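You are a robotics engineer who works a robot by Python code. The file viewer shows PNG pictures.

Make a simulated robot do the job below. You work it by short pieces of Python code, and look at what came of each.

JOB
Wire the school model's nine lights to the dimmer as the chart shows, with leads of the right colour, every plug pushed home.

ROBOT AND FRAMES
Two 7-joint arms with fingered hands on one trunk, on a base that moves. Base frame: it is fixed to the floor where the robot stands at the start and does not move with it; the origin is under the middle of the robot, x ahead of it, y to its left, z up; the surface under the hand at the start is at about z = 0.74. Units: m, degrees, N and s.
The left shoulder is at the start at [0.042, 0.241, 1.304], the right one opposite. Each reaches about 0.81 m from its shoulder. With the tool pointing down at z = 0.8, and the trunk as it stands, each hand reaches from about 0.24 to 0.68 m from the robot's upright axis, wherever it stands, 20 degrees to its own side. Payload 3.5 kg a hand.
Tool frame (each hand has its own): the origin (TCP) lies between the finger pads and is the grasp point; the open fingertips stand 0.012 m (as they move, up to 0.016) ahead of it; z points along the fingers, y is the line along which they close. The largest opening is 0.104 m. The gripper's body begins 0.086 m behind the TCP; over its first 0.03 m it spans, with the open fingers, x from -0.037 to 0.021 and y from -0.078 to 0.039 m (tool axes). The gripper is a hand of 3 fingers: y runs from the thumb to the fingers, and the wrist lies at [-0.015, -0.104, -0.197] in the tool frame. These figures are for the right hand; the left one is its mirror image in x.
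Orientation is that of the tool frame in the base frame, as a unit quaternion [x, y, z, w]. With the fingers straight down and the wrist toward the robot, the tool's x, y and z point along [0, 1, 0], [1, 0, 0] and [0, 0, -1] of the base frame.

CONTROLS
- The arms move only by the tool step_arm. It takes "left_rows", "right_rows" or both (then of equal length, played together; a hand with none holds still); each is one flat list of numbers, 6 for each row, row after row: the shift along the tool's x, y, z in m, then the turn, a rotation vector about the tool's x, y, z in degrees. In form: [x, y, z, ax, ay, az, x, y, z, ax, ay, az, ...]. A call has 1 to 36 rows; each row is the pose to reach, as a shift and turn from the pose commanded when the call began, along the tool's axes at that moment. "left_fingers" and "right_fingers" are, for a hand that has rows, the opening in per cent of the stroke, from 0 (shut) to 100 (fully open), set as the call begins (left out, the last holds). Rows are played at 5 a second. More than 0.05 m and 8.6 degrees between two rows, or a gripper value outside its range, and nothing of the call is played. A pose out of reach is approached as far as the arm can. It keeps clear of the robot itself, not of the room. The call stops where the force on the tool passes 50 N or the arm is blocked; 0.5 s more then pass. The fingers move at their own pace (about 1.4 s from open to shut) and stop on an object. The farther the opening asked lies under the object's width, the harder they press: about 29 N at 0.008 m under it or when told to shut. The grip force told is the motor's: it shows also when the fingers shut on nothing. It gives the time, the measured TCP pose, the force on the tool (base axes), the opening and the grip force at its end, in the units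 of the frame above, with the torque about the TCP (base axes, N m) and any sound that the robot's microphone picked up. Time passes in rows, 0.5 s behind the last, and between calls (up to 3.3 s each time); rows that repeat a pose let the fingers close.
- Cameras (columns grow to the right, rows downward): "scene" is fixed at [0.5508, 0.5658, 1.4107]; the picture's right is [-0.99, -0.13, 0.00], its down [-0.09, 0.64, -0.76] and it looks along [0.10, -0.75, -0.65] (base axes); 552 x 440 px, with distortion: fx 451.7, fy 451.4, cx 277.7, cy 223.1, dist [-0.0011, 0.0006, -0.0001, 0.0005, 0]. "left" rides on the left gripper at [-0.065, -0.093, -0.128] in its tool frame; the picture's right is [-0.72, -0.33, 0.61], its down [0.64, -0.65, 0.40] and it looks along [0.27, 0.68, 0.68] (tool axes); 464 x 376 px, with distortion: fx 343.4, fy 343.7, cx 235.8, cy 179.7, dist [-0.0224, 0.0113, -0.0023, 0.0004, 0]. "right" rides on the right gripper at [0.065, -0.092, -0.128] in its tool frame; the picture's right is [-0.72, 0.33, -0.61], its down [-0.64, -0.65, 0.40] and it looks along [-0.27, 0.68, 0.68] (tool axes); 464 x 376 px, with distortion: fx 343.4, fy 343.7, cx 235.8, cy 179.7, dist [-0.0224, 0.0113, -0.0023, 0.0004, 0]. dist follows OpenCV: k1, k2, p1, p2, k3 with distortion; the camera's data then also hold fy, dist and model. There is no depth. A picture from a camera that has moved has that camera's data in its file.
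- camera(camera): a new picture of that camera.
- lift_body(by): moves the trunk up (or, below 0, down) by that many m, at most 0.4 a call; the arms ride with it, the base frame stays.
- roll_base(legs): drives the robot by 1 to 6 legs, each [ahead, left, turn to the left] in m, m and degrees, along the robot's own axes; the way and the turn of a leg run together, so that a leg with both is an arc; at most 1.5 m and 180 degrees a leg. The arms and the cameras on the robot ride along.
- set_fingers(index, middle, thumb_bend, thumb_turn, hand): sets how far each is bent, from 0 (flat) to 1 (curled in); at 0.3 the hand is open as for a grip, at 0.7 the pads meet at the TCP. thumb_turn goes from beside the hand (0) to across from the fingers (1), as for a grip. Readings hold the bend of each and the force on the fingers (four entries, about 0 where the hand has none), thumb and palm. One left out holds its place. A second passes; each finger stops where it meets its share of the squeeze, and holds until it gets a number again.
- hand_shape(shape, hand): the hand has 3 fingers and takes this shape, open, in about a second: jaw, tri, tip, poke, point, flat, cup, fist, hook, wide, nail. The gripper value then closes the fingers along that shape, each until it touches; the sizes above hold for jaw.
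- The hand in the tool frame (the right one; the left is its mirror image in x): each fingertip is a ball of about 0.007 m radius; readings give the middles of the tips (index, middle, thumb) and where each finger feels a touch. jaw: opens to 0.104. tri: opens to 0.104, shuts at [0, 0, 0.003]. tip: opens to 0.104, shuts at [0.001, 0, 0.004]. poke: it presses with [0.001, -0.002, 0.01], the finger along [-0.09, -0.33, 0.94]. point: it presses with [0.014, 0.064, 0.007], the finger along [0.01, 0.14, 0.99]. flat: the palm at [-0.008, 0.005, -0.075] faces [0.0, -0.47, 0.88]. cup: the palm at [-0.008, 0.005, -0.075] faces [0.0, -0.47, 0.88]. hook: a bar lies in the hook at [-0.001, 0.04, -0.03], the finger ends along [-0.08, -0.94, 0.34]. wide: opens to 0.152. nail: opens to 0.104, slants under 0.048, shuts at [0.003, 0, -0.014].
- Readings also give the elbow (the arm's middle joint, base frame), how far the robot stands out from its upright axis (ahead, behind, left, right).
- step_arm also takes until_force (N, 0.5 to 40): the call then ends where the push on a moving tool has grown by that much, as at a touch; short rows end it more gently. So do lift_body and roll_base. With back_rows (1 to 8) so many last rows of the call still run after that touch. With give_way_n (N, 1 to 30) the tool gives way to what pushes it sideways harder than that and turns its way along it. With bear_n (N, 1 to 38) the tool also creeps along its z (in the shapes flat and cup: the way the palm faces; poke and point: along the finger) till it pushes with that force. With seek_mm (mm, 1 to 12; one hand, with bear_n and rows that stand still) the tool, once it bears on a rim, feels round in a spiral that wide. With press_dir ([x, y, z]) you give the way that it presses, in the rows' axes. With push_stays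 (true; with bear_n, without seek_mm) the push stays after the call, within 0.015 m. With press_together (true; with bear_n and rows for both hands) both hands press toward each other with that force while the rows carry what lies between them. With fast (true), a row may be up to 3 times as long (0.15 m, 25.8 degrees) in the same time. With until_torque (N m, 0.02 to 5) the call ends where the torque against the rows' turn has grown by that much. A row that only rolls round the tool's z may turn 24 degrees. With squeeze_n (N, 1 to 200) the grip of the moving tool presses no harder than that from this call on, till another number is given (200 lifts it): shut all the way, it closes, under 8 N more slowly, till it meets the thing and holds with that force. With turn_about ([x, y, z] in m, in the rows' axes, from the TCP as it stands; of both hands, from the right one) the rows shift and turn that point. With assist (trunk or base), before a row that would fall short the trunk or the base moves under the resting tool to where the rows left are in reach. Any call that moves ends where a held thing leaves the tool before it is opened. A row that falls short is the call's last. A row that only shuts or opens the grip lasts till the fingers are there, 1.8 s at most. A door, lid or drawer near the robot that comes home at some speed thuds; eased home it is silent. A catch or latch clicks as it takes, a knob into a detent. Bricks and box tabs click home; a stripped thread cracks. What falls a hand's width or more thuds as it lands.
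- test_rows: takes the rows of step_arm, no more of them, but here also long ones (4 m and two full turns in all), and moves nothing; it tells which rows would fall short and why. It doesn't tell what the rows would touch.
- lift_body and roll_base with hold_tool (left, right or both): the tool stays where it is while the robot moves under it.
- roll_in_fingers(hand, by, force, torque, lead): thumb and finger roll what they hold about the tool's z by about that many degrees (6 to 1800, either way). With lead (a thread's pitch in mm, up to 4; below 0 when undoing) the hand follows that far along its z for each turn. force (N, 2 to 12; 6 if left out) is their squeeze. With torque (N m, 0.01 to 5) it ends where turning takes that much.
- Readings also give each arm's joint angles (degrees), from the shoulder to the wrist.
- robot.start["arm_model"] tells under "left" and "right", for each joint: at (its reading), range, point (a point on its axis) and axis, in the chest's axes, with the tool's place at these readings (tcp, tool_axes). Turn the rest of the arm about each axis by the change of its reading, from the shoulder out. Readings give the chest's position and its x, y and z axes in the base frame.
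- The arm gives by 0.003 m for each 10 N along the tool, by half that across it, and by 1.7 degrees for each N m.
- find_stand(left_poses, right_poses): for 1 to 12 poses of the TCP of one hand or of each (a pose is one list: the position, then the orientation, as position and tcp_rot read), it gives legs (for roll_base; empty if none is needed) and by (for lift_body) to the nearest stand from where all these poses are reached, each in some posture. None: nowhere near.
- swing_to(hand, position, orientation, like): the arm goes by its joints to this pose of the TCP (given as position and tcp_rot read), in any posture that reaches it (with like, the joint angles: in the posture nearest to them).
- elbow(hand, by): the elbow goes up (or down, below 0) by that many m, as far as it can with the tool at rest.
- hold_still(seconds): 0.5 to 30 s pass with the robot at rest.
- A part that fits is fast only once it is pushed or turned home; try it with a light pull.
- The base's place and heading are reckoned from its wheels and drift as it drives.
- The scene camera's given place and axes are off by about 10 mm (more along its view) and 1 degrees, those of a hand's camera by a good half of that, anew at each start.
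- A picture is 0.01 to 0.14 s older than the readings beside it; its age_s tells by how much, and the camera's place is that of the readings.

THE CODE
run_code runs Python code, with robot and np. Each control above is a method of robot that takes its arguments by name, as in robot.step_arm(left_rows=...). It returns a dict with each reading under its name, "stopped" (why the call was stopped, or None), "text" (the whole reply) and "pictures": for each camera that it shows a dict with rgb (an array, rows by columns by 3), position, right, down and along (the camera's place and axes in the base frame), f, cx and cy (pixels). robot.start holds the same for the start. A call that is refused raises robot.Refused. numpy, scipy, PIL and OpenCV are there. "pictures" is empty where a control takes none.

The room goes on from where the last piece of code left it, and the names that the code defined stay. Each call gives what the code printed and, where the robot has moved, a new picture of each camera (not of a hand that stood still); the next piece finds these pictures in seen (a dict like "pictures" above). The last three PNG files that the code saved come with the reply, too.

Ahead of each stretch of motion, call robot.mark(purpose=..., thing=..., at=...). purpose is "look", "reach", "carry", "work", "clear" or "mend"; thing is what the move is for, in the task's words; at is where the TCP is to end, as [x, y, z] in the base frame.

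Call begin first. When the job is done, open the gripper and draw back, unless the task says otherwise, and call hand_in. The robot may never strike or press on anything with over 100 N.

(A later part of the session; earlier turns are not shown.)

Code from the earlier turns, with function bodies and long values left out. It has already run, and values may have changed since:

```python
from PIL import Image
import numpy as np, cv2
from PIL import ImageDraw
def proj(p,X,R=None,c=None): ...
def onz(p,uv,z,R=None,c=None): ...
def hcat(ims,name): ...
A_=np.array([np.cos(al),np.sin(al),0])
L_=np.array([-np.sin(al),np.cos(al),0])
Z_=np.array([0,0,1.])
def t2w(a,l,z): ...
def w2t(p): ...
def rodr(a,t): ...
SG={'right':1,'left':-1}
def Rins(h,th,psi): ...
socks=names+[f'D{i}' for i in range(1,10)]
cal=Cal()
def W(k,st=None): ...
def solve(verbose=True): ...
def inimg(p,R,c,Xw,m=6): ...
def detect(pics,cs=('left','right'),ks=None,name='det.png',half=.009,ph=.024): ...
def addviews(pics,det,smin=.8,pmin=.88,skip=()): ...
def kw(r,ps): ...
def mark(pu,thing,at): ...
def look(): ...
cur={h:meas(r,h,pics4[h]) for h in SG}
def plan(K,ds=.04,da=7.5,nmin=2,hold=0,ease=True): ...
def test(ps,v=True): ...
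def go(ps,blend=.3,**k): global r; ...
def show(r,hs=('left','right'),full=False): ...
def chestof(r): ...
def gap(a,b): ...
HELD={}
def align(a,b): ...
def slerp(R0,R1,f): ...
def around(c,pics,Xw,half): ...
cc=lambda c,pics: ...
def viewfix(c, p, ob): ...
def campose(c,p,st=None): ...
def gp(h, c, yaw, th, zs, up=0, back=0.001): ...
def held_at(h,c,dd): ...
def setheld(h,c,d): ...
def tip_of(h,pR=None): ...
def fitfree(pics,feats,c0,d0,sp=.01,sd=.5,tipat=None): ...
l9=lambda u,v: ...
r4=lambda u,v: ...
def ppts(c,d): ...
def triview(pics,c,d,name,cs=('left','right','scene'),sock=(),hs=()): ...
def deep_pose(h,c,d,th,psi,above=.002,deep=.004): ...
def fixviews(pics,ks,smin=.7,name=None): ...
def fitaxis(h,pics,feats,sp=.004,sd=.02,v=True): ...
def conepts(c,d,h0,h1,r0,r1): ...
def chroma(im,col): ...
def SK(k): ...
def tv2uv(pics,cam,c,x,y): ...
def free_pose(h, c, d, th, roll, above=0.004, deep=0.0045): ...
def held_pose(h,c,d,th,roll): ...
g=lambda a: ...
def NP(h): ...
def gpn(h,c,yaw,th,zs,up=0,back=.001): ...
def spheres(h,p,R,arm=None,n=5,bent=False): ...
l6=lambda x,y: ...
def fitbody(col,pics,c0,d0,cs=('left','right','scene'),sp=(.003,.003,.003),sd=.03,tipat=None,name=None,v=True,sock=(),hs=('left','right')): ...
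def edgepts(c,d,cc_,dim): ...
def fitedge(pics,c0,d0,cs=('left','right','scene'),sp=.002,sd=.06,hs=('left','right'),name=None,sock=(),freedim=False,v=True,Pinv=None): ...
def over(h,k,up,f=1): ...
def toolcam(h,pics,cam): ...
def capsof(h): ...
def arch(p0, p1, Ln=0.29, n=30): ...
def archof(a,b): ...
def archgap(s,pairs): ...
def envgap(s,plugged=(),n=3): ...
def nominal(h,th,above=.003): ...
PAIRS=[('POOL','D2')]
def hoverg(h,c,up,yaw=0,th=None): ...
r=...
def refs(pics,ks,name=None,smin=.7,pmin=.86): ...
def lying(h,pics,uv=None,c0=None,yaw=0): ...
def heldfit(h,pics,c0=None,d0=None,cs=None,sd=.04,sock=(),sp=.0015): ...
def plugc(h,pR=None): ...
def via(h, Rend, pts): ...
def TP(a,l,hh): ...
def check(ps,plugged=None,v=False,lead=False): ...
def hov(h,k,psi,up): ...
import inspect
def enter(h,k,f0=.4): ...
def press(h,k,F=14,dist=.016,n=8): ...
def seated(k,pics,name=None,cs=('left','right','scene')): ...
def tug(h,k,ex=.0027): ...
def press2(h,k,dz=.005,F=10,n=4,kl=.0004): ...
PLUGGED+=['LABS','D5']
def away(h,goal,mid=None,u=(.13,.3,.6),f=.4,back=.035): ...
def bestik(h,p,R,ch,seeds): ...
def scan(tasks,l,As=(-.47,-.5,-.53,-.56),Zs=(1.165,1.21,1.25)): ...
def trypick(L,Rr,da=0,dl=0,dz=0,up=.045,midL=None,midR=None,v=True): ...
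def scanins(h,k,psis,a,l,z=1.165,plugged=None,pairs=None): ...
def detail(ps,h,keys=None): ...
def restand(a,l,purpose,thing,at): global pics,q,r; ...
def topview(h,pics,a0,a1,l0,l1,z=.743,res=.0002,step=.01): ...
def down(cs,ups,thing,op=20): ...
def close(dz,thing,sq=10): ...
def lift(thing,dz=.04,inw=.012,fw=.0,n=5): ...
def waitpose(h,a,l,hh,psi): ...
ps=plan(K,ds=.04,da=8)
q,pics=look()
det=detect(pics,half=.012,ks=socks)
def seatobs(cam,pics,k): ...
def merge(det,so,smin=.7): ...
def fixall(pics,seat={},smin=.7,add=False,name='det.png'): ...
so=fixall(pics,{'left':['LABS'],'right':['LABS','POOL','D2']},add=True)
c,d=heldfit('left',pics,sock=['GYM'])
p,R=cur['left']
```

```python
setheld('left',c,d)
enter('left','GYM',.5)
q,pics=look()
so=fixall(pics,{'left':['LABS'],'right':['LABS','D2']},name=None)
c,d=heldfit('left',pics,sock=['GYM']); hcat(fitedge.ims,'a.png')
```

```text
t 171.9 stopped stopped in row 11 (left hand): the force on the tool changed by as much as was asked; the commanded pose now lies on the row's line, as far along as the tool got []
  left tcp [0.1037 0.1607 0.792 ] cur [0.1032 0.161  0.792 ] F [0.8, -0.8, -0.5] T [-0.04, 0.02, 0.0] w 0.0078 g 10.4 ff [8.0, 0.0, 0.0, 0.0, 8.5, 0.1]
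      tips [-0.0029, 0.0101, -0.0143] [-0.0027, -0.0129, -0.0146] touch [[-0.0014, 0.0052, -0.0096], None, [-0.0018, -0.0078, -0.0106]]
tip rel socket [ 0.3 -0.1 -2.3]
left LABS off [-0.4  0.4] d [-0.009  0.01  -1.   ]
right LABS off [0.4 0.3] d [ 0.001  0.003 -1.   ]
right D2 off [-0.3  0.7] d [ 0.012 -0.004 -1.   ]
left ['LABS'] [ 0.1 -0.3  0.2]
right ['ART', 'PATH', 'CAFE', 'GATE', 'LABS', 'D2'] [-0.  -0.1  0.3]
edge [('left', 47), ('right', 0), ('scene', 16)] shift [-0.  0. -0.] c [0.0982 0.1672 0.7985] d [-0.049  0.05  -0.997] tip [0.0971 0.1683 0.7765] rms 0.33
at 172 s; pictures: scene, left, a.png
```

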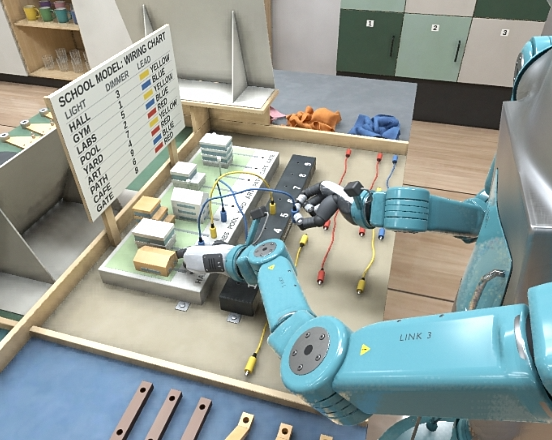

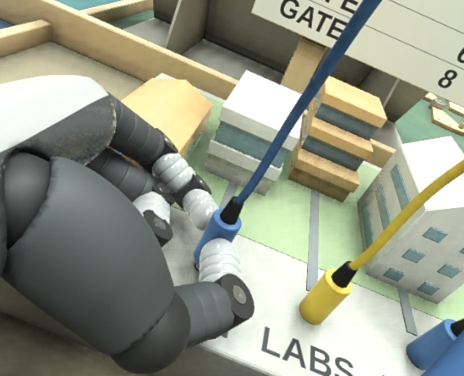

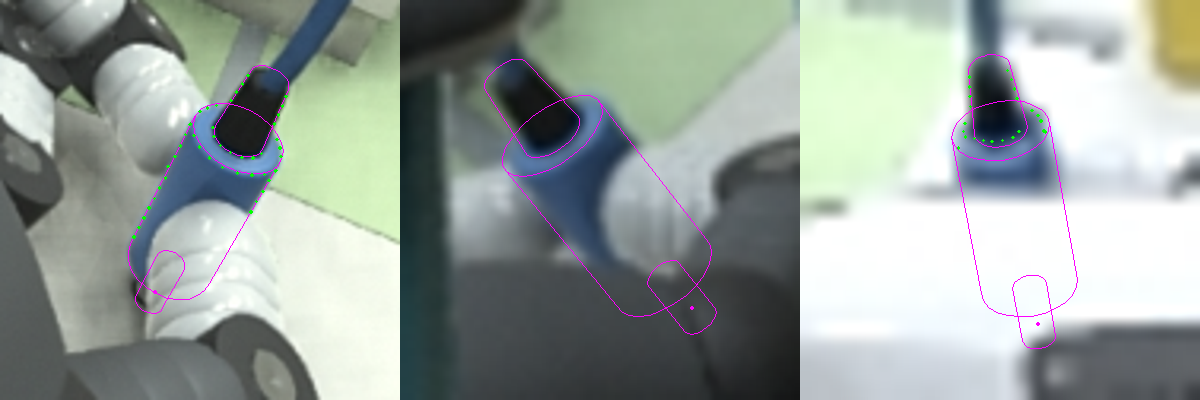

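```python
def press(h,k,c=None,F=14,dist=.019,n=9,sq=18):
    p,R=cur[h]; lat=np.zeros(3) if c is None else np.r_[(W(k)-c)[:2],0]
    if np.linalg.norm(lat)>.002: lat*=.002/np.linalg.norm(lat)
    ps={h:[(p+lat*min(1,(i+1)/3)-dist*Z_*(i+1)/n,R) for i in range(n)]}
    mark('work',f'press plug home in {k}',ps[h][-1][0])
    go(ps,blend=0,until_force=F,squeeze_n=sq,**{h+'_fingers':0}); show(r,(h,))
    return 'snap' in r['text']
press('left','GYM',c)
q,pics=look()
so=fixall(pics,{'left':['LABS'],'right':['LABS','D2']},name=None)
seated('GYM',pics,'a.png')
```

```text
t 174.4 stopped stopped in row 9 (left hand): the force on the tool changed by as much as was asked; the commanded pose now lies on the row's line, as far along as the tool got ['heard: snap']
  left tcp [0.1023 0.1626 0.7829] cur [0.1022 0.1622 0.7829] F [-0.3, -0.2, 3.6] T [0.06, 0.0, -0.03] w 0.0071 g 18.0 ff [14.4, 1.8, 0.0, 0.1, 15.6, 0.1]
      tips [-0.0038, 0.0087, -0.0142] [-0.0038, -0.0132, -0.0153] touch [[0.0005, 0.0039, -0.0089], [0.0186, 0.0236, -0.0272], [-0.0026, -0.0076, -0.0102]]
left LABS off [-0.6 -0.3] d [-0.008  0.008 -1.   ]
right LABS off [0.3 0.3] d [ 0.001  0.003 -1.   ]
right D2 off [-0.4  0.8] d [ 0.012 -0.004 -1.   ]
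left ['LABS'] [0.4 0.3 0.1]
right ['ART', 'PATH', 'CAFE', 'GATE', 'LABS', 'D2'] [-0.  -0.2  0.3]
edge [('left', 50), ('right', 0), ('scene', 22)] shift [ 0.7 -0.1 -0.8] c [0.0978 0.1682 0.7915] d [-0.036  0.01  -0.999] tip [0.097  0.1684 0.7695] rms 0.36
at 174 s; pictures: scene, left, a.png
```

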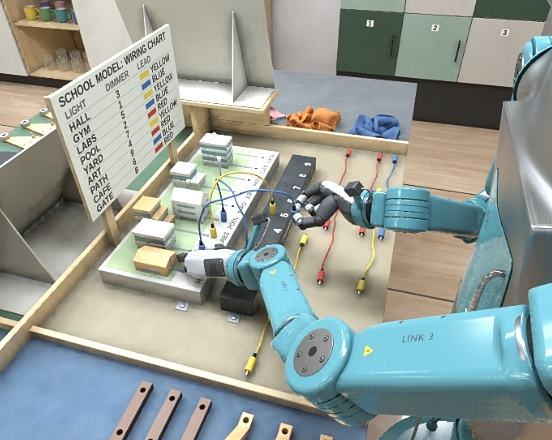

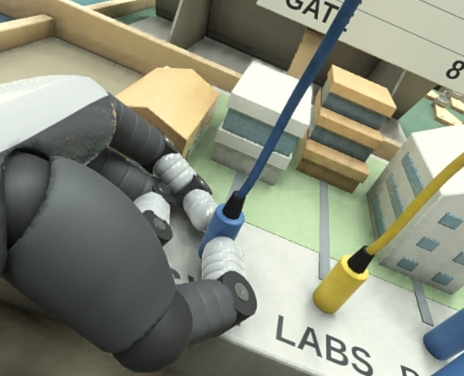

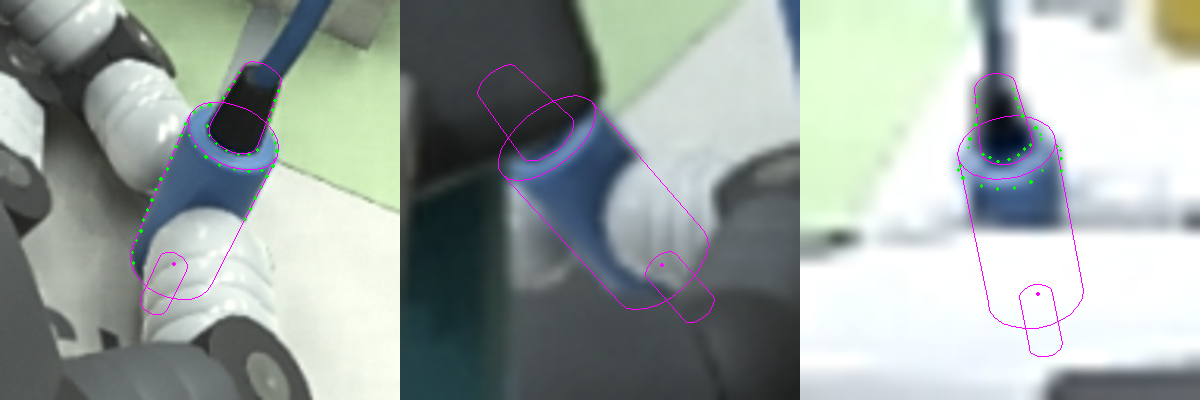

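```python
tug('left','GYM',.0048)
q,pics=look()
so=fixall(pics,{'left':['LABS'],'right':['LABS','D2']},name=None)
seated('GYM',pics,'a.png')
c2,d2=heldfit('right',pics); hcat(fitedge.ims,'b.png'); p,R=cur['right']; print((R.T@(c2-p)*1e3).round(1),(R.T@d2).round(3))
```

```text
t 175.6 stopped None []
  left tcp [0.1021 0.1626 0.7847] cur [0.1022 0.1622 0.7877] F [-2.1, 0.0, -5.1] T [-0.04, 0.03, 0.01] w 0.006 g 17.9 ff [12.3, 0.1, 0.0, 0.0, 15.1, 0.0]
      tips [-0.0059, 0.0086, -0.0133] [-0.0018, -0.0124, -0.0152] touch [[-0.0036, 0.0043, -0.0101], None, [-0.0003, -0.008, -0.0094]]
left LABS off [-0.5 -0.3] d [-0.004  0.005 -1.   ]
right LABS off [0.4 0.3] d [ 0.001  0.003 -1.   ]
right D2 off [-0.3  0.7] d [ 0.009 -0.004 -1.   ]
left ['LABS'] [0.4 0.3 0.1]
right ['ART', 'PATH', 'CAFE', 'GATE', 'LABS', 'D2'] [-0.  -0.1  0.3]
edge [('left', 22), ('right', 0), ('scene', 10)] shift [ 0.4 -2.2  0.9] c [0.0978 0.166  0.7932] d [ 0.067 -0.144 -0.987] tip [0.0993 0.1629 0.7715] rms 0.6 
edge [('right', 24), ('scene', 20)] shift [-0.   1.4  1.5] c [-0.082   0.1271  0.8907] d [ 0.251  0.053 -0.966] tip [-0.0765  0.1282  0.8695] rms 0.76 
[ 5.1 -2.3 -8.3] [-0.685  0.028  0.728]
at 176 s; pictures: scene, a.png, b.png
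```

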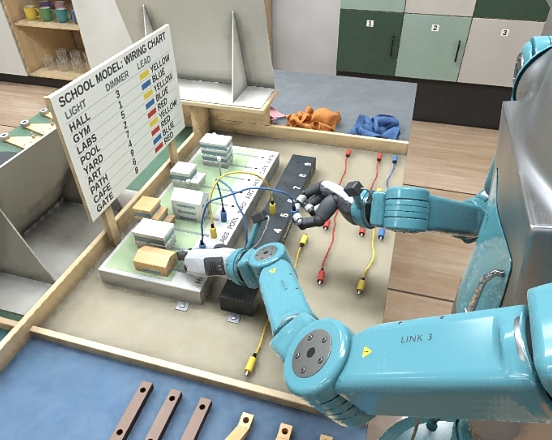

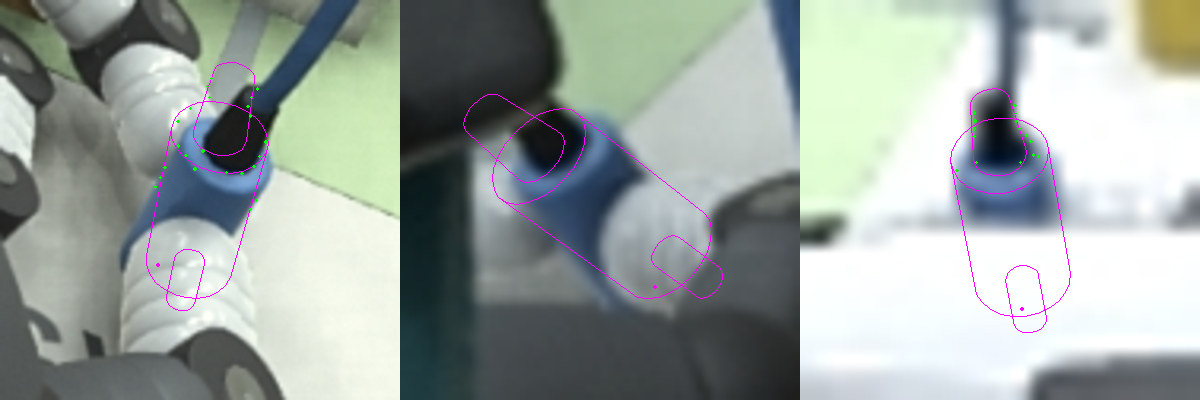

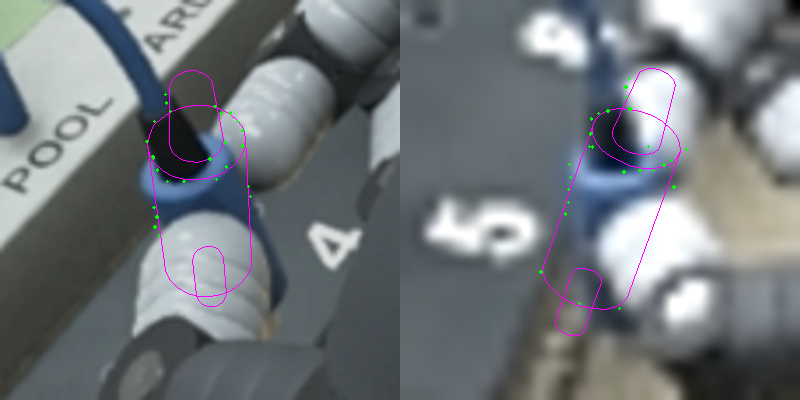

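```python
src=inspect.getsource(fitedge).replace("    fitedge.ims=ims\n","    fitedge.ims=ims; fitedge.score=sum((m[2]*np.exp(-.5*(((proj(p,edgepts(c,d,cc_,dim)[0],R,cc_)-m[0])*m[1]).sum(1)/.6)**2)).sum() for (cam,p,R,cc_,img),m in zip(V,M) if len(edgepts(c,d,cc_,dim)[0])==len(m[0]))\n")
import linecache
def defsrc(src,nm):
    linecache.cache[nm]=(len(src),None,src.splitlines(True),nm); exec(compile(src,nm,'exec'),globals())
defsrc(src,'<fitedge2>')
def multifit(pics,c0,d0,ax,cs=('left','right','scene'),angs=(0,-.15,.15,-.3,.3),offs=(np.zeros(3),),sock=(),sd=.05,sp=.0015,hs=('left','right')):
    best=None
    for an in angs:
        for o in offs:
            c,d=c0+o,rodr(ax,an)@d0
            for i in range(2): c,d=fitedge(pics,c,d,cs=cs,sd=sd,sp=sp,v=False,hs=hs)
            if best is None or fitedge.score>best[0]: best=(fitedge.score,c,d)
    print('score',round(best[0],1),end=' ')
    return fitedge(pics,best[1],best[2],cs=cs,sd=sd,sp=sp,sock=sock,hs=hs)
def heldfit2(h,pics,sock=(),cs=('left','right','scene'),hs=('left','right')):
    p,R=cur[h]; H=HELD[h]
    c,d=multifit(pics,p+R@H['c'],R@H['d'],R[:,1],cs=cs,offs=(np.zeros(3),.002*R[:,2]),sock=sock,hs=hs)
    print('   in tool',(R.T@(c-p)*1e3).round(1),(R.T@d).round(3),'lean',round(np.degrees(np.arcsin((R.T@d)[2])),1)); return c,d
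c,d=multifit(pics,W('GYM')+.0128*Z_,-Z_,cur['left'][1][:,1],sock=['GYM']); hcat(fitedge.ims,'a.png')
c2,d2=heldfit2('right',pics); hcat(fitedge.ims,'b.png')
```

```text
score 47.9 edge [('left', 43), ('right', 0), ('scene', 13)] shift [ 0.1 -0.  -0. ] c [0.098  0.1667 0.7906] d [ 0.029  0.065 -0.997] tip [0.0986 0.1682 0.7686] rms 0.38 
score 64.2 edge [('right', 41), ('scene', 30)] shift [-0.  0.  0.] c [-0.0838  0.1279  0.8866] d [-0.077  0.007 -0.997] tip [-0.0855  0.1281  0.8647] rms 0.36 
   in tool [ 0.8 -3.6 -7.4] [-0.883 -0.03   0.468] lean 27.9
at 176 s; pictures: a.png, b.png
```

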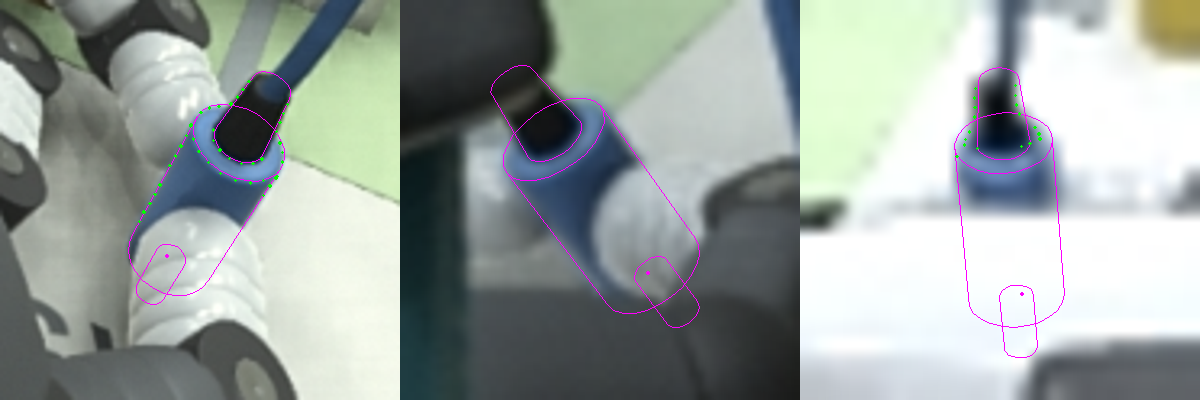

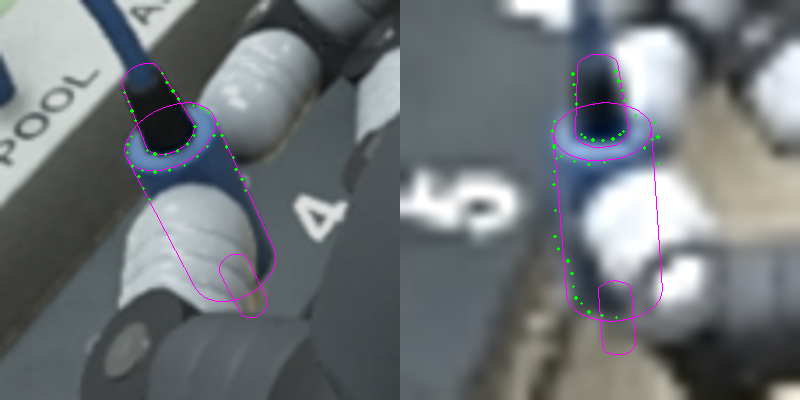

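```python
setheld('right',c2,d2)
PLUGGED+=['GYM']; cal.used=list(PLUGGED); cal.lying=[k for k in cal.lying if not k.startswith('B2')]
def rowsgap(ps): check(ps,v=True)
for (wa,wl,wz,psi) in[(-.01,.39,.85,60),(-.03,.41,.84,65)]:
    p,R=cur['left']; Rw=Rins('left',np.radians(38),np.radians(psi))
    cD,RD=hov('right','D1',3,.012)
    K={'left':[(.12,p,R),(.3,p-.035*R[:,2],R),(.75,t2w(wa,wl,wz),Rw),(1,t2w(wa,wl,wz),Rw)],
       'right':[(.35,*cur['right'])]+via('right',RD,[(.68,TP(-.06,.19,.095),.6),(.87,TP(-.01,.224,.06),1),(1,cD,1)])}
    ps=plan(K,ds=.04,da=8,nmin=20,ease=False); check(ps,v=True); test(ps)
```

```text
20 rows; hand gap [0.047 0.047 0.048 0.052 0.058 0.061 0.067 0.079 0.09  0.084 0.08  0.078 0.079 0.077 0.066 0.054 0.05  0.053 0.058 0.065] joint margin 10.3
    left env [((-0.002, 0), 'GYM'), ((0.006, 0), 'box1'), ((0.007, 0), 'box2')] arch [((0.021, 0), 'POOL'), ((0.047, 0), 'LABS')]
    right env [((0.012, 19), 'D2'), ((0.027, 19), 'box0'), ((0.065, 19), 'box12')] arch [((0.013, 19), 'POOL'), ((0.111, 0), 'LABS')]
    boot spread [0.205 0.205 0.204 0.2   0.194 0.19  0.187 0.185 0.184 0.185 0.189 0.194 0.198 0.2   0.191 0.178 0.171 0.171 0.172 0.176]
20 rows: every row is in reach
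20 rows; hand gap [0.047 0.047 0.048 0.052 0.058 0.061 0.068 0.081 0.093 0.089 0.089 0.094 0.1   0.103 0.094 0.075 0.063 0.062 0.066 0.071] joint margin 10.3
    left env [((-0.002, 0), 'GYM'), ((0.006, 0), 'box1'), ((0.007, 0), 'box2')] arch [((0.021, 0), 'POOL'), ((0.047, 0), 'LABS')]
    right env [((0.012, 19), 'D2'), ((0.027, 19), 'box0'), ((0.065, 19), 'box12')] arch [((0.013, 19), 'POOL'), ((0.111, 0), 'LABS')]
    boot spread [0.205 0.205 0.204 0.2   0.194 0.19  0.187 0.185 0.185 0.189 0.195 0.204 0.212 0.217 0.21  0.198 0.192 0.192 0.193 0.196]
20 rows: every row is in reach
at 176 s; pictures: scene
```

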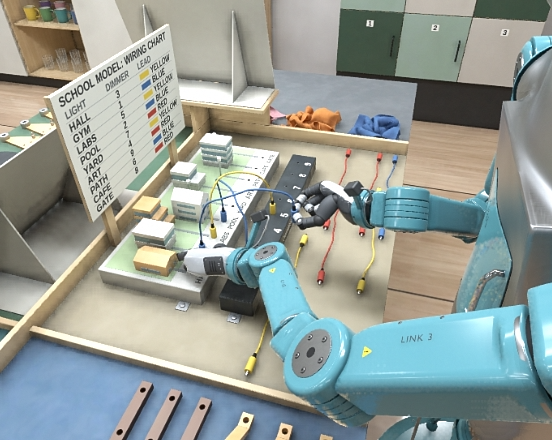

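```python
p,R=cur['left']; Rw=Rins('left',np.radians(38),np.radians(62)); wp=t2w(-.02,.40,.845)
K={'left':[(.14,p-.002*Z_,R),(.32,p-.035*R[:,2]-.004*A_,R),(.75,wp,Rw),(1,wp,Rw)],
   'right':[(.35,*cur['right'])]+via('right',RD,[(.66,TP(-.06,.19,.095),.6),(.84,TP(-.012,.223,.06),1),(1,cD,1)])}
ps=plan(K,ds=.04,da=8,nmin=21,ease=False); check(ps); 
if test(ps):
    mark('carry','blue plug to dimmer 1',ps['right'][-1][0]); go(ps,left_fingers=17); show(r,full=True)
    q,pics=look()
    so=fixall(pics,{'left':['GYM'],'right':['GYM','D2','LABS']},add=True)
    c2,d2=heldfit2('right',pics,sock=['D1']); hcat(fitedge.ims,'b.png'); print(w2t(W('D1')))
```

```text
21 rows; hand gap 0.047 joint margin 10.4
    left env [((-0.002, 0), 'GYM'), ((0.004, 1), 'box1'), ((0.007, 0), 'box2')] arch [((0.02, 0), 'POOL'), ((0.048, 0), 'LABS')]
    right env [((0.012, 20), 'D2'), ((0.027, 20), 'box0'), ((0.065, 20), 'box12')] arch [((0.013, 19), 'POOL'), ((0.111, 0), 'LABS')]
21 rows: every row is in reach
t 180.5 stopped None []
  left tcp [-0.0205  0.3994  0.8419] cur [-0.0202  0.3998  0.8441] F [-0.7, -0.1, 0.3] T [-0.01, -0.04, -0.03] w 0.0181 g 0.1 ff [0.0, 0.1, 0.1, 0.0, 0.0, 0.0]
      tips [-0.0015, 0.017, -0.013] [-0.0028, -0.0177, -0.0148] touch None
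      q [51.3, 52.1, -78.9, 121.2, -7.2, -51.8, 141.5] elbow [-0.305  0.742  1.011]
  right tcp [0.0055 0.2209 0.8098] cur [0.006  0.2207 0.8091] F [0.9, -0.2, 0.4] T [0.01, 0.01, 0.0] w 0.0077 g 10.0 ff [8.1, 0.0, 0.1, 0.0, 8.1, 0.0]
      tips [0.0029, 0.0102, -0.0144] [0.0037, -0.0137, -0.0154] touch [[-0.0003, 0.0054, -0.0093], None, [0.0002, -0.009, -0.0078]]
      q [29.6, -2.9, -59.2, 82.5, -53.8, -99.1, 158.6] elbow [-0.329  0.082  0.883]
right GYM off [0.7 0.2] d [-0.015  0.015 -1.   ]
right D2 off [-2.7  4. ] d [ 0.001  0.    -1.   ]
right LABS off [0.5 0.2] d [ 0.     0.001 -1.   ]
T [ 0.6837 -0.2113 -0.136 ] [('left', array([-0.23, -0.93]), array([0., 0.])), ('right', array([ 0.16, -0.1 ]), array([0.56, 1.13]))]
left ['HALL'] [0.4 0.1 0.3]
right ['HALL', 'ART', 'PATH', 'CAFE', 'GATE', 'D6', 'GYM', 'D2', 'LABS'] [ 1.  -0.9 -0.3]
score 61.9 edge [('right', 42), ('scene', 25)] shift [-0.2  0.2  0.2] c [-0.0013  0.2252  0.8147] d [-0.033  0.007 -0.999] tip [-0.002   0.2254  0.7927] rms 0.33 
   in tool [ 1.4 -5.1 -9.6] [-0.898 -0.038  0.438] lean 26.0
[-0.      0.2242  0.7787]
at 180 s; pictures: scene, right, left, det.png, b.png
```

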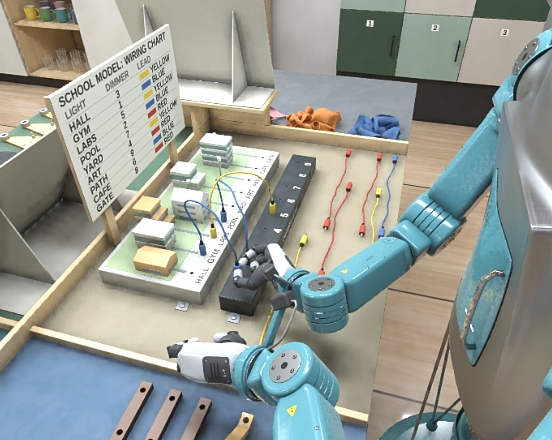

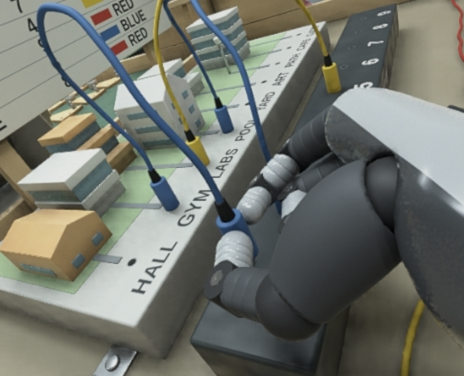

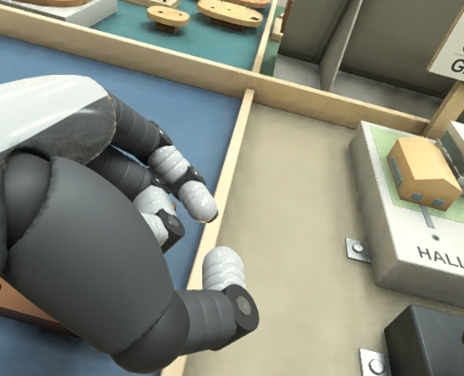

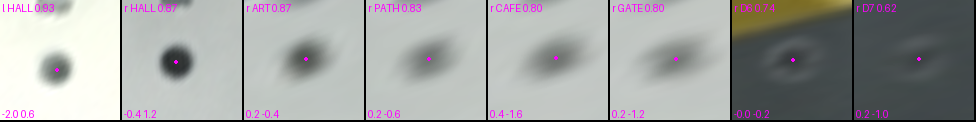

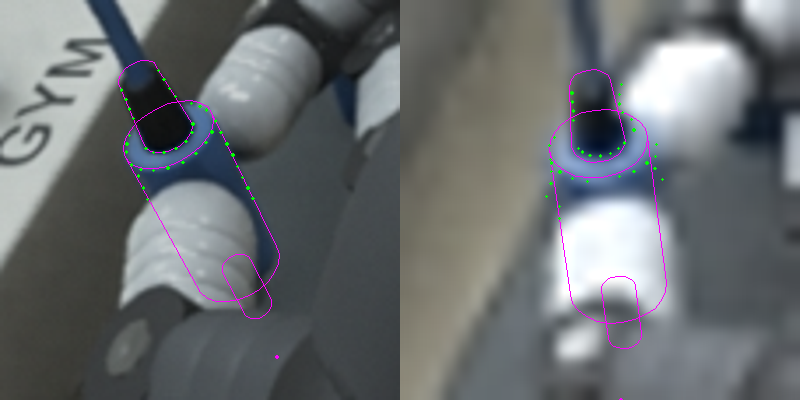

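```python
cal.views[-1]['obs'].pop('D2'); solve(False); print(cal.T[-1])
so=fixall(pics,{'right':['GYM','LABS','D5']},name=None)
c2,d2=heldfit2('right',pics,sock=['D1']); hcat(fitedge.ims,'b.png'); print(w2t(W('D1')))
seated('GYM',pics,'a.png')
```

```text
[ 0.6841 -0.2115 -0.1373]
right GYM off [ 0.4 -0.5] d [-0.011  0.008 -1.   ]
right LABS off [0.1 0. ] d [ 0.001  0.001 -1.   ]
right D5 off [0.6 0.2] d [-0.011 -0.005 -1.   ]
left ['HALL'] [0.5 0.1 0.4]
right ['HALL', 'ART', 'PATH', 'CAFE', 'GATE', 'D6', 'GYM', 'LABS', 'D5'] [-0.2 -0.5 -0. ]
score 62.0 edge [('right', 42), ('scene', 26)] shift [ 0. -0. -0.] c [-0.0011  0.2236  0.8131] d [-0.017 -0.016 -1.   ] tip [-0.0015  0.2233  0.7911] rms 0.35 
   in tool [ 0.3 -3.4 -8.2] [-0.892 -0.015  0.452] lean 26.9
[0.     0.2241 0.7787]
edge [('right', 63), ('scene', 41)] shift [ 0.6 -0.8 -0.9] c [0.0978 0.1675 0.7913] d [-0.031  0.024 -0.999] tip [0.0971 0.168  0.7693] rms 0.4
at 180 s; pictures: b.png, a.png
```

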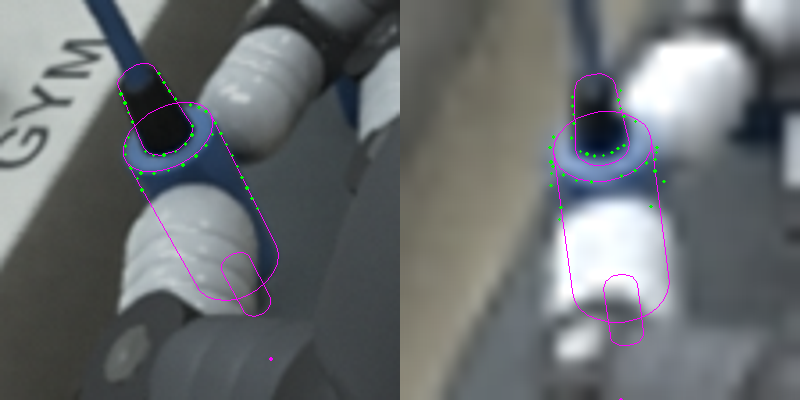

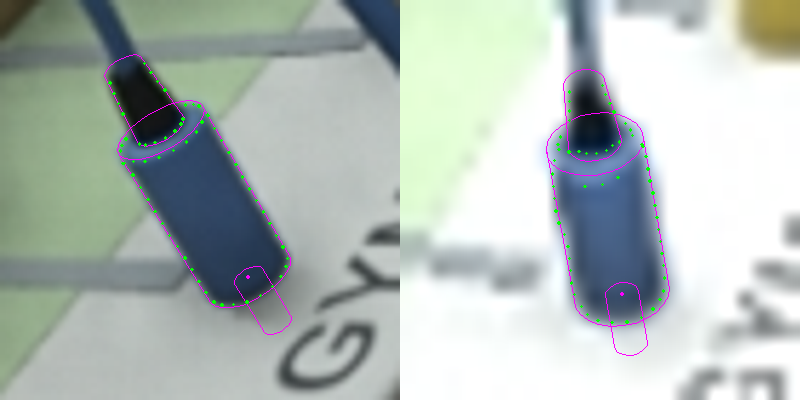

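```python
setheld('right',c2,d2)
enter('right','D1',.5)
q,pics=look()
so=fixall(pics,{'right':['GYM','LABS','D5']},name=None)
c2,d2=heldfit2('right',pics,sock=['D1']); hcat(fitedge.ims,'b.png')
```

```text
t 182.7 stopped stopped in row 9 (right hand): the force on the tool changed by as much as was asked; the commanded pose now lies on the row's line, as far along as the tool got []
  right tcp [0.0077 0.2223 0.7983] cur [0.0074 0.2214 0.7983] F [0.2, -0.4, 0.5] T [0.03, -0.04, 0.03] w 0.0062 g 12.2 ff [9.4, 0.1, 0.0, 0.0, 9.5, 0.1]
      tips [0.0049, 0.0104, -0.0135] [0.002, -0.0118, -0.0158] touch [[0.0017, 0.0065, -0.0079], None, [-0.0001, -0.0075, -0.0089]]
tip rel socket [0.1 0.4 1.5]
right GYM off [ 0.9 -1.9] d [-0.009  0.014 -1.   ]
right LABS off [ 0.4 -1.4] d [-0.001 -0.003 -1.   ]
right D5 off [0.4 0.4] d [-0.01  -0.009 -1.   ]
left ['HALL'] [0.5 0.1 0.4]
right ['HALL', 'ART', 'PATH', 'CAFE', 'GATE', 'D4', 'GYM', 'LABS', 'D5'] [-0.5  1.5  0.4]
score 56.4 edge [('right', 36), ('scene', 26)] shift [ 0.1 -0.2 -0.1] c [0.0012 0.2239 0.8009] d [ 0.02  -0.084 -0.996] tip [0.0016 0.222  0.779 ] rms 0.37 
   in tool [-0.3 -2.7 -6.7] [-0.882  0.069  0.467] lean 27.8
at 183 s; pictures: scene, right, b.png
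```

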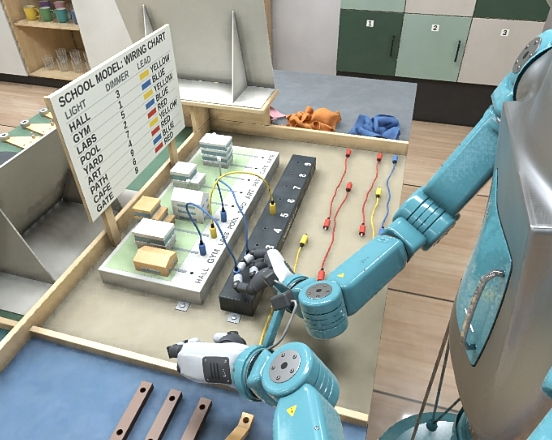

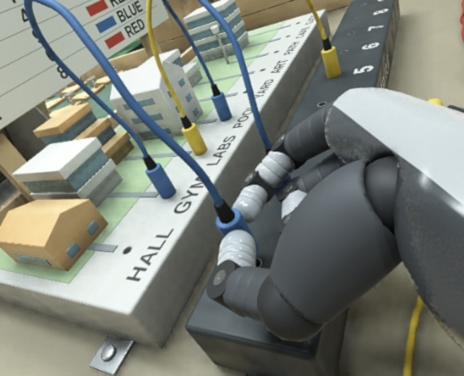

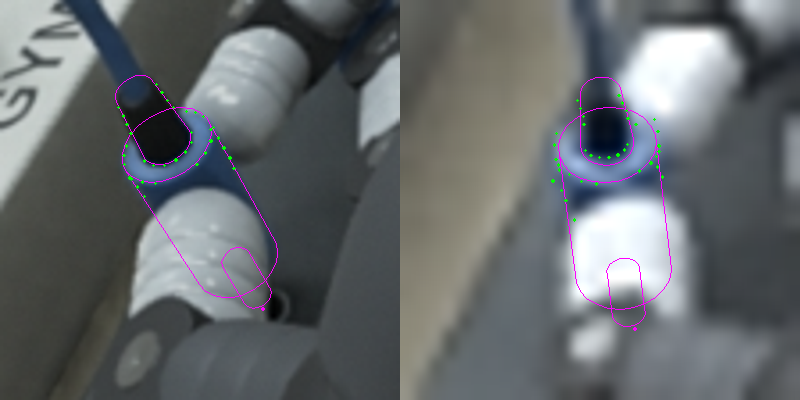

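```python
def zoomsock(cam,pics,k,hw=16,gain=1.8,extra=()):
    p=pics[cam]; R,cc_=campose(cam,p); b=around(cam,pics,W(k),hw); kk=600/(2*hw)
    I=Image.fromarray(np.clip(np.asarray(p['rgb'],float)*gain,0,255).astype(np.uint8)).crop(tuple(int(x) for x in b)).resize((600,600),Image.BICUBIC); dr=ImageDraw.Draw(I)
    t=np.linspace(0,2*np.pi,40)
    for rad in(.0025,.0038):
        uv=(proj(p,W(k)+rad*(np.cos(t)[:,None]*A_+np.sin(t)[:,None]*L_),R,cc_)-b[:2]+.5)*kk
        for u in uv: dr.ellipse([u[0]-1,u[1]-1,u[0]+1,u[1]+1],fill=(255,0,255))
    for v,col in((A_,(255,0,0)),(L_,(0,255,0)),(Z_,(0,120,255))):
        uv=(proj(p,np.array([W(k),W(k)+.002*v]),R,cc_)-b[:2]+.5)*kk; dr.line([tuple(uv[0]),tuple(uv[1])],fill=col,width=1)
    for X in extra:
        u=(proj(p,X[None],R,cc_)[0]-b[:2]+.5)*kk; dr.ellipse([u[0]-4,u[1]-4,u[0]+4,u[1]+4],outline=(255,255,0))
    return I
hcat([zoomsock('right',pics,'D1',extra=[c2+.022*d2]),zoomsock('scene',pics,'D1',10,1,extra=[c2+.022*d2])],'a.png')
```

```text
at 183 s; pictures: a.png
```

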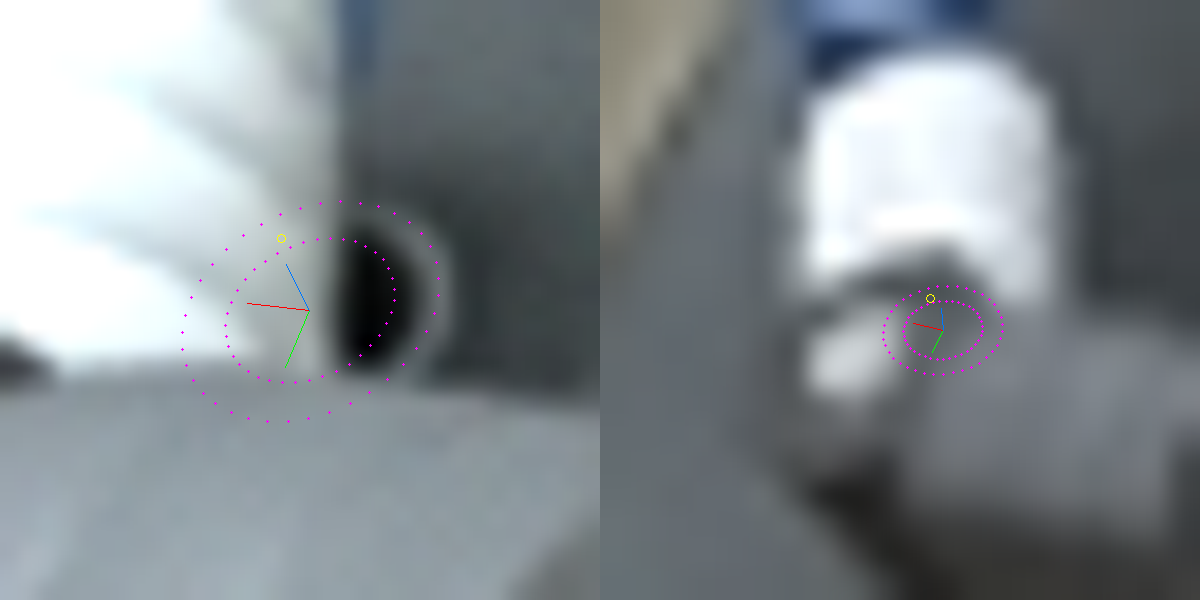

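```python
setheld('right',c2,d2)
def reenter(h,k,off=np.zeros(3),f=.5,Fu=3.5):
    p,R=cur[h]; a=over(h,k,.002,f); b=over(h,k,-.006,f)
    ps={h:[(p+.0022*Z_,R),((p+.0022*Z_+a[0]+off)/2,slerp(R,a[1],.5)),(a[0]+off,a[1])]+[(a[0]+off+(b[0]-a[0])*u,a[1]) for u in(.2,.4,.6,.8,1)]}
    mark('mend',f'plug into {k}',ps[h][-1][0])
    go(ps,blend=0,until_force=Fu); show(r,(h,))
    p,R=cur[h]; t=p+R@(HELD[h]['c']+.022*HELD[h]['d']); print('tip rel socket',((w2t(t)-w2t(W(k)))*1e3).round(1))
reenter('right','D1',-.0006*A_)
q,pics=look()
so=fixall(pics,{'right':['GYM','LABS','D5']},name=None)
c2,d2=heldfit2('right',pics,sock=['D1']); hcat(fitedge.ims+[zoomsock('right',pics,'D1',extra=[c2+.022*d2]).resize((400,400))],'b.png')
```

```text
t 184.9 stopped stopped in row 8 (right hand): the held thing left the tool; the commanded pose is now the measured one []
  right tcp [0.0047 0.2225 0.7919] cur [0.0052 0.2226 0.7919] F [0.1, 0.5, -0.2] T [0.01, 0.0, 0.02] w 0.0001 g 6.7 ff [0.0, 0.1, 0.0, 0.0, 0.0, 0.0]
      tips [0.0043, 0.0047, -0.0142] [0.0026, -0.0077, -0.0142] touch None
tip rel socket [-0.7 -0.1 -6. ]
right GYM off [ 1.7 -1.8] d [-0.018  0.02  -1.   ]
right LABS off [ 1.5 -1.9] d [-0.003 -0.001 -1.   ]
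right D5 off [ 1.1 -1.8] d [-0.009 -0.008 -1.   ]
left ['HALL'] [0.5 0.1 0.4]
right ['HALL', 'ART', 'PATH', 'CAFE', 'GATE', 'D4', 'GYM', 'LABS', 'D5'] [-0.4  0.5 -0.1]
score 24.8 edge [('right', 17), ('scene', 15)] shift [-0.2  0.3  0.3] c [-0.0095  0.2363  0.8027] d [-0.242  0.186 -0.952] tip [-0.0148  0.2404  0.7817] rms 0.49 
   in tool [  2.8 -14.7 -17.2] [-0.958 -0.172  0.231] lean 13.3
at 185 s; pictures: scene, right, b.png
```

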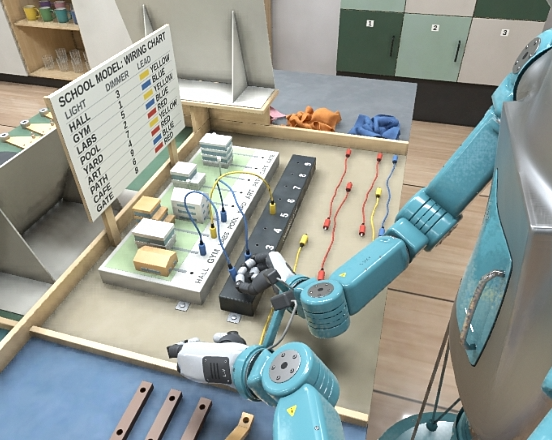

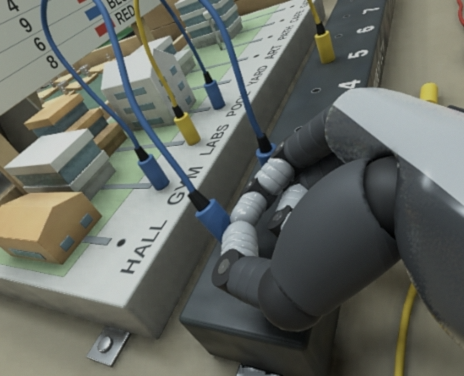

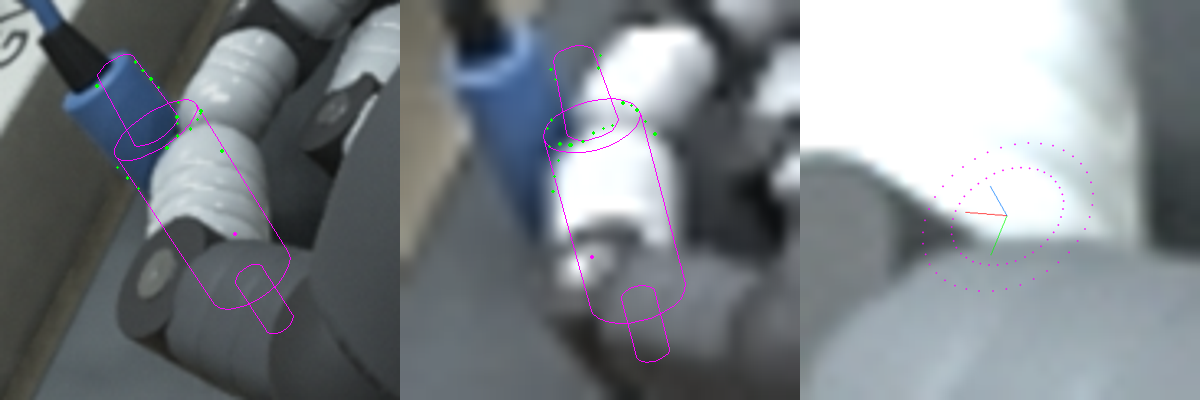

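```python
def tri(pics,obs):
    Am=np.zeros((3,3)); b=np.zeros(3)
    for cam,uv in obs.items():
        R,cc_=campose(cam,pics[cam]); X=onz(pics[cam],uv,.7,R,cc_)[0]; v=X-cc_; v/=np.linalg.norm(v); P=np.eye(3)-np.outer(v,v); Am+=P; b+=P@cc_
    return np.linalg.solve(Am,b)
def crop(cam,pics,b,s,gain=1):
    I=Image.fromarray(np.clip(np.asarray(pics[cam]['rgb'],float)*gain,0,255).astype(np.uint8)).crop(b); I=I.resize((int(I.width*s),int(I.height*s)),Image.BICUBIC); d=ImageDraw.Draw(I)
    for u in range((b[0]//10+1)*10,b[2],10): d.text(((u-b[0]+.5)*s,0),str(u),fill=(255,0,255)); d.line([(u-b[0]+.5)*s,0,(u-b[0]+.5)*s,6],fill=(255,0,255))
    for v in range((b[1]//10+1)*10,b[3],10): d.text((0,(v-b[1]+.5)*s),str(v),fill=(255,0,255)); d.line([0,(v-b[1]+.5)*s,6,(v-b[1]+.5)*s],fill=(255,0,255))
    return I
hcat([crop('right',pics,(175,175,275,275),6,1.3),crop('scene',pics,(215,255,255,295),15)],'a.png')
```

```text
at 185 s; pictures: a.png
```

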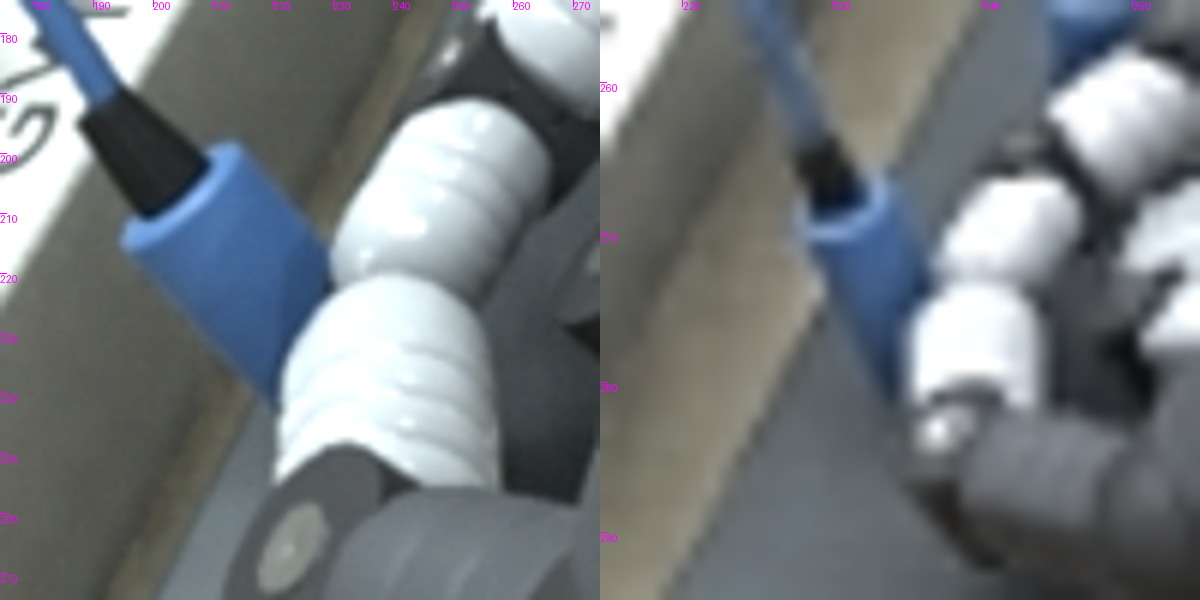

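```python
c,d=fitfree(pics,[('right',-.013,(204.7,205.7),.5),('right',-.0235,(191,190),.8),('scene',-.013,(230.8,267.7),.4),('scene',-.0235,(228.8,263.5),.7)],W('D1')+.02*Z_+.008*A_,-Z_*.94-.34*A_)
c,d=multifit(pics,c,d,L_,angs=(0,-.1,.1),sock=['D1']); hcat(fitedge.ims,'a.png'); print(w2t(W('D1')),np.degrees(np.arccos(-d[2])))
p,R=cur['right']; print((R.T@(c-p)*1e3).round(1),(R.T@d).round(3))
```

```text
res [-0.1 -0.1  0.1  0.2  0.2  0.2 -0.1 -0.3  0.  -0.3 -0.1 -0.2 -0.1] 
c [0.0089 0.2209 0.798 ] d [-0.3673  0.116  -0.9228] tilt 22.7 tip [0.0008 0.2235 0.7777]
score 72.9 edge [('right', 45), ('scene', 33)] shift [-0.  0.  0.] c [0.0087 0.2214 0.7981] d [-0.371  0.103 -0.923] tip [0.0005 0.2237 0.7778] rms 0.34 
[0.     0.2241 0.7787] 22.658962213741596
[7.1 1.2 0.2] [-0.991 -0.097  0.098]
at 185 s; pictures: a.png
```

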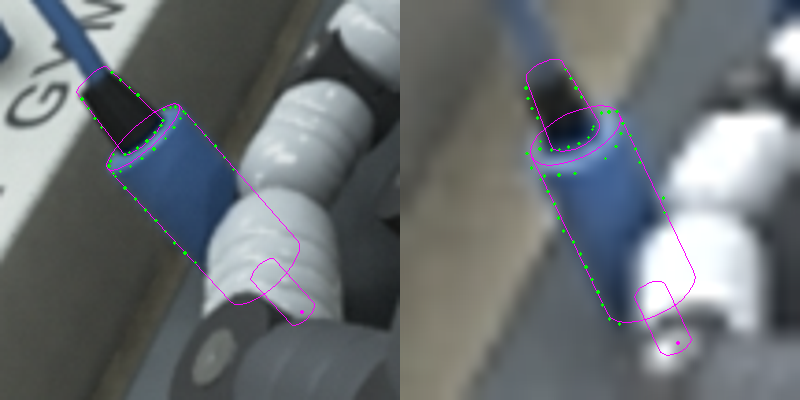

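```python
def sph_open(h,p,R,op,n=6):
    C=capsof(h); w=op*.00104; di=(w+.0168)/2-.0005-.011; dt=-(w+.0168)/2-.0005+.0125
    C[0,1]+=di; C[0,4]+=di*.85; C[1,1]+=di*.85; C[1,4]+=di*.5; C[2,1]+=di*.5; C[6,1]+=dt; C[6,4]+=dt*.85; C[7,1]+=dt*.85; C[7,4]+=dt*.4; C[8,1]+=dt*.4
    s=np.concatenate([np.c_[np.linspace(c_[:3],c_[3:6],n),np.full(n,c_[6])] for c_ in C]); s[:,0]*=SG[h]; s[:,:3]=s[:,:3]@R.T+p
    return s
def regrip_pose(h,c,d,th,psi,deep=.0015,above=.0035,f=1):
    th=np.radians(th); R0=Rins(h,th,np.radians(psi)); R=slerp(R0,align(-Z_,d)@R0,f); dt=R.T@d
    pe=np.array([0,0,1.])-dt*dt[2]; pe/=np.linalg.norm(pe)
    ct=np.array([.003*SG[h],-.001,-.0143])+deep*pe+above*dt
    return c-R@ct,R
print('now',envgap(sph_open('right',*cur['right'],20),PLUGGED),sorted(archgap(sph_open('right',*cur['right'],20),PAIRS))[:1])
for th in(20,26,32):
    for psi in(3,-4,-10):
        g=regrip_pose('right',c,d,th,psi); s=sph_open('right',*g,20)
        ps=plan({'right':[(1,*g)]},ds=.01,da=5); t=robot.test_rows(**kw(None,ps))['text']
        print(th,psi,envgap(s,PLUGGED),sorted(archgap(s,PAIRS))[:1],round(gap(s,spheres('left',*cur['left'])),3),t[:100])
```

```text
now [(0.005, 'D2'), (0.008, 'box0'), (0.046, 'box12')] [(0.012, 'POOL')]
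20 3 [(-0.006, 'D2'), (0.011, 'box0'), (0.049, 'box1')] [(-0.002, 'POOL')] 0.045 every row is in reach
right fingertips at the last pose, as now bent (base frame): [[0.723, 0.002, 0
20 -4 [(-0.002, 'D2'), (0.013, 'box0'), (0.049, 'box1')] [(0.002, 'POOL')] 0.027 every row is in reach
right fingertips at the last pose, as now bent (base frame): [[0.723, 0.002, 0
20 -10 [(0.002, 'D2'), (0.014, 'box0'), (0.047, 'box1')] [(0.007, 'POOL')] 0.016 every row is in reach
right fingertips at the last pose, as now bent (base frame): [[0.722, 0.002, 0
26 3 [(-0.006, 'D2'), (0.012, 'box0'), (0.049, 'box1')] [(-0.004, 'POOL')] 0.04 every row is in reach
right fingertips at the last pose, as now bent (base frame): [[0.723, 0.002, 0
26 -4 [(-0.002, 'D2'), (0.014, 'box0'), (0.05, 'box1')] [(0.001, 'POOL')] 0.022 every row is in reach
right fingertips at the last pose, as now bent (base frame): [[0.723, 0.002, 0
26 -10 [(0.001, 'D2'), (0.015, 'box0'), (0.048, 'box1')] [(0.006, 'POOL')] 0.012 every row is in reach
right fingertips at the last pose, as now bent (base frame): [[0.722, 0.002, 0
32 3 [(-0.008, 'D2'), (0.012, 'box0'), (0.049, 'box1')] [(-0.006, 'POOL')] 0.038 every row is in reach
right fingertips at the last pose, as now bent (base frame): [[0.723, 0.002, 0
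32 -4 [(-0.002, 'D2'), (0.014, 'box0'), (0.05, 'box1')] [(-0.001, 'POOL')] 0.022 every row is in reach
right fingertips at the last pose, as now bent (base frame): [[0.723, 0.002, 0
32 -10 [(0.001, 'D2'), (0.015, 'box0'), (0.048, 'box1')] [(0.004, 'POOL')] 0.013 every row is in reach
right fingertips at the last pose, as now bent (base frame): [[0.722, 0.003, 0
at 186 s; pictures: scene
```

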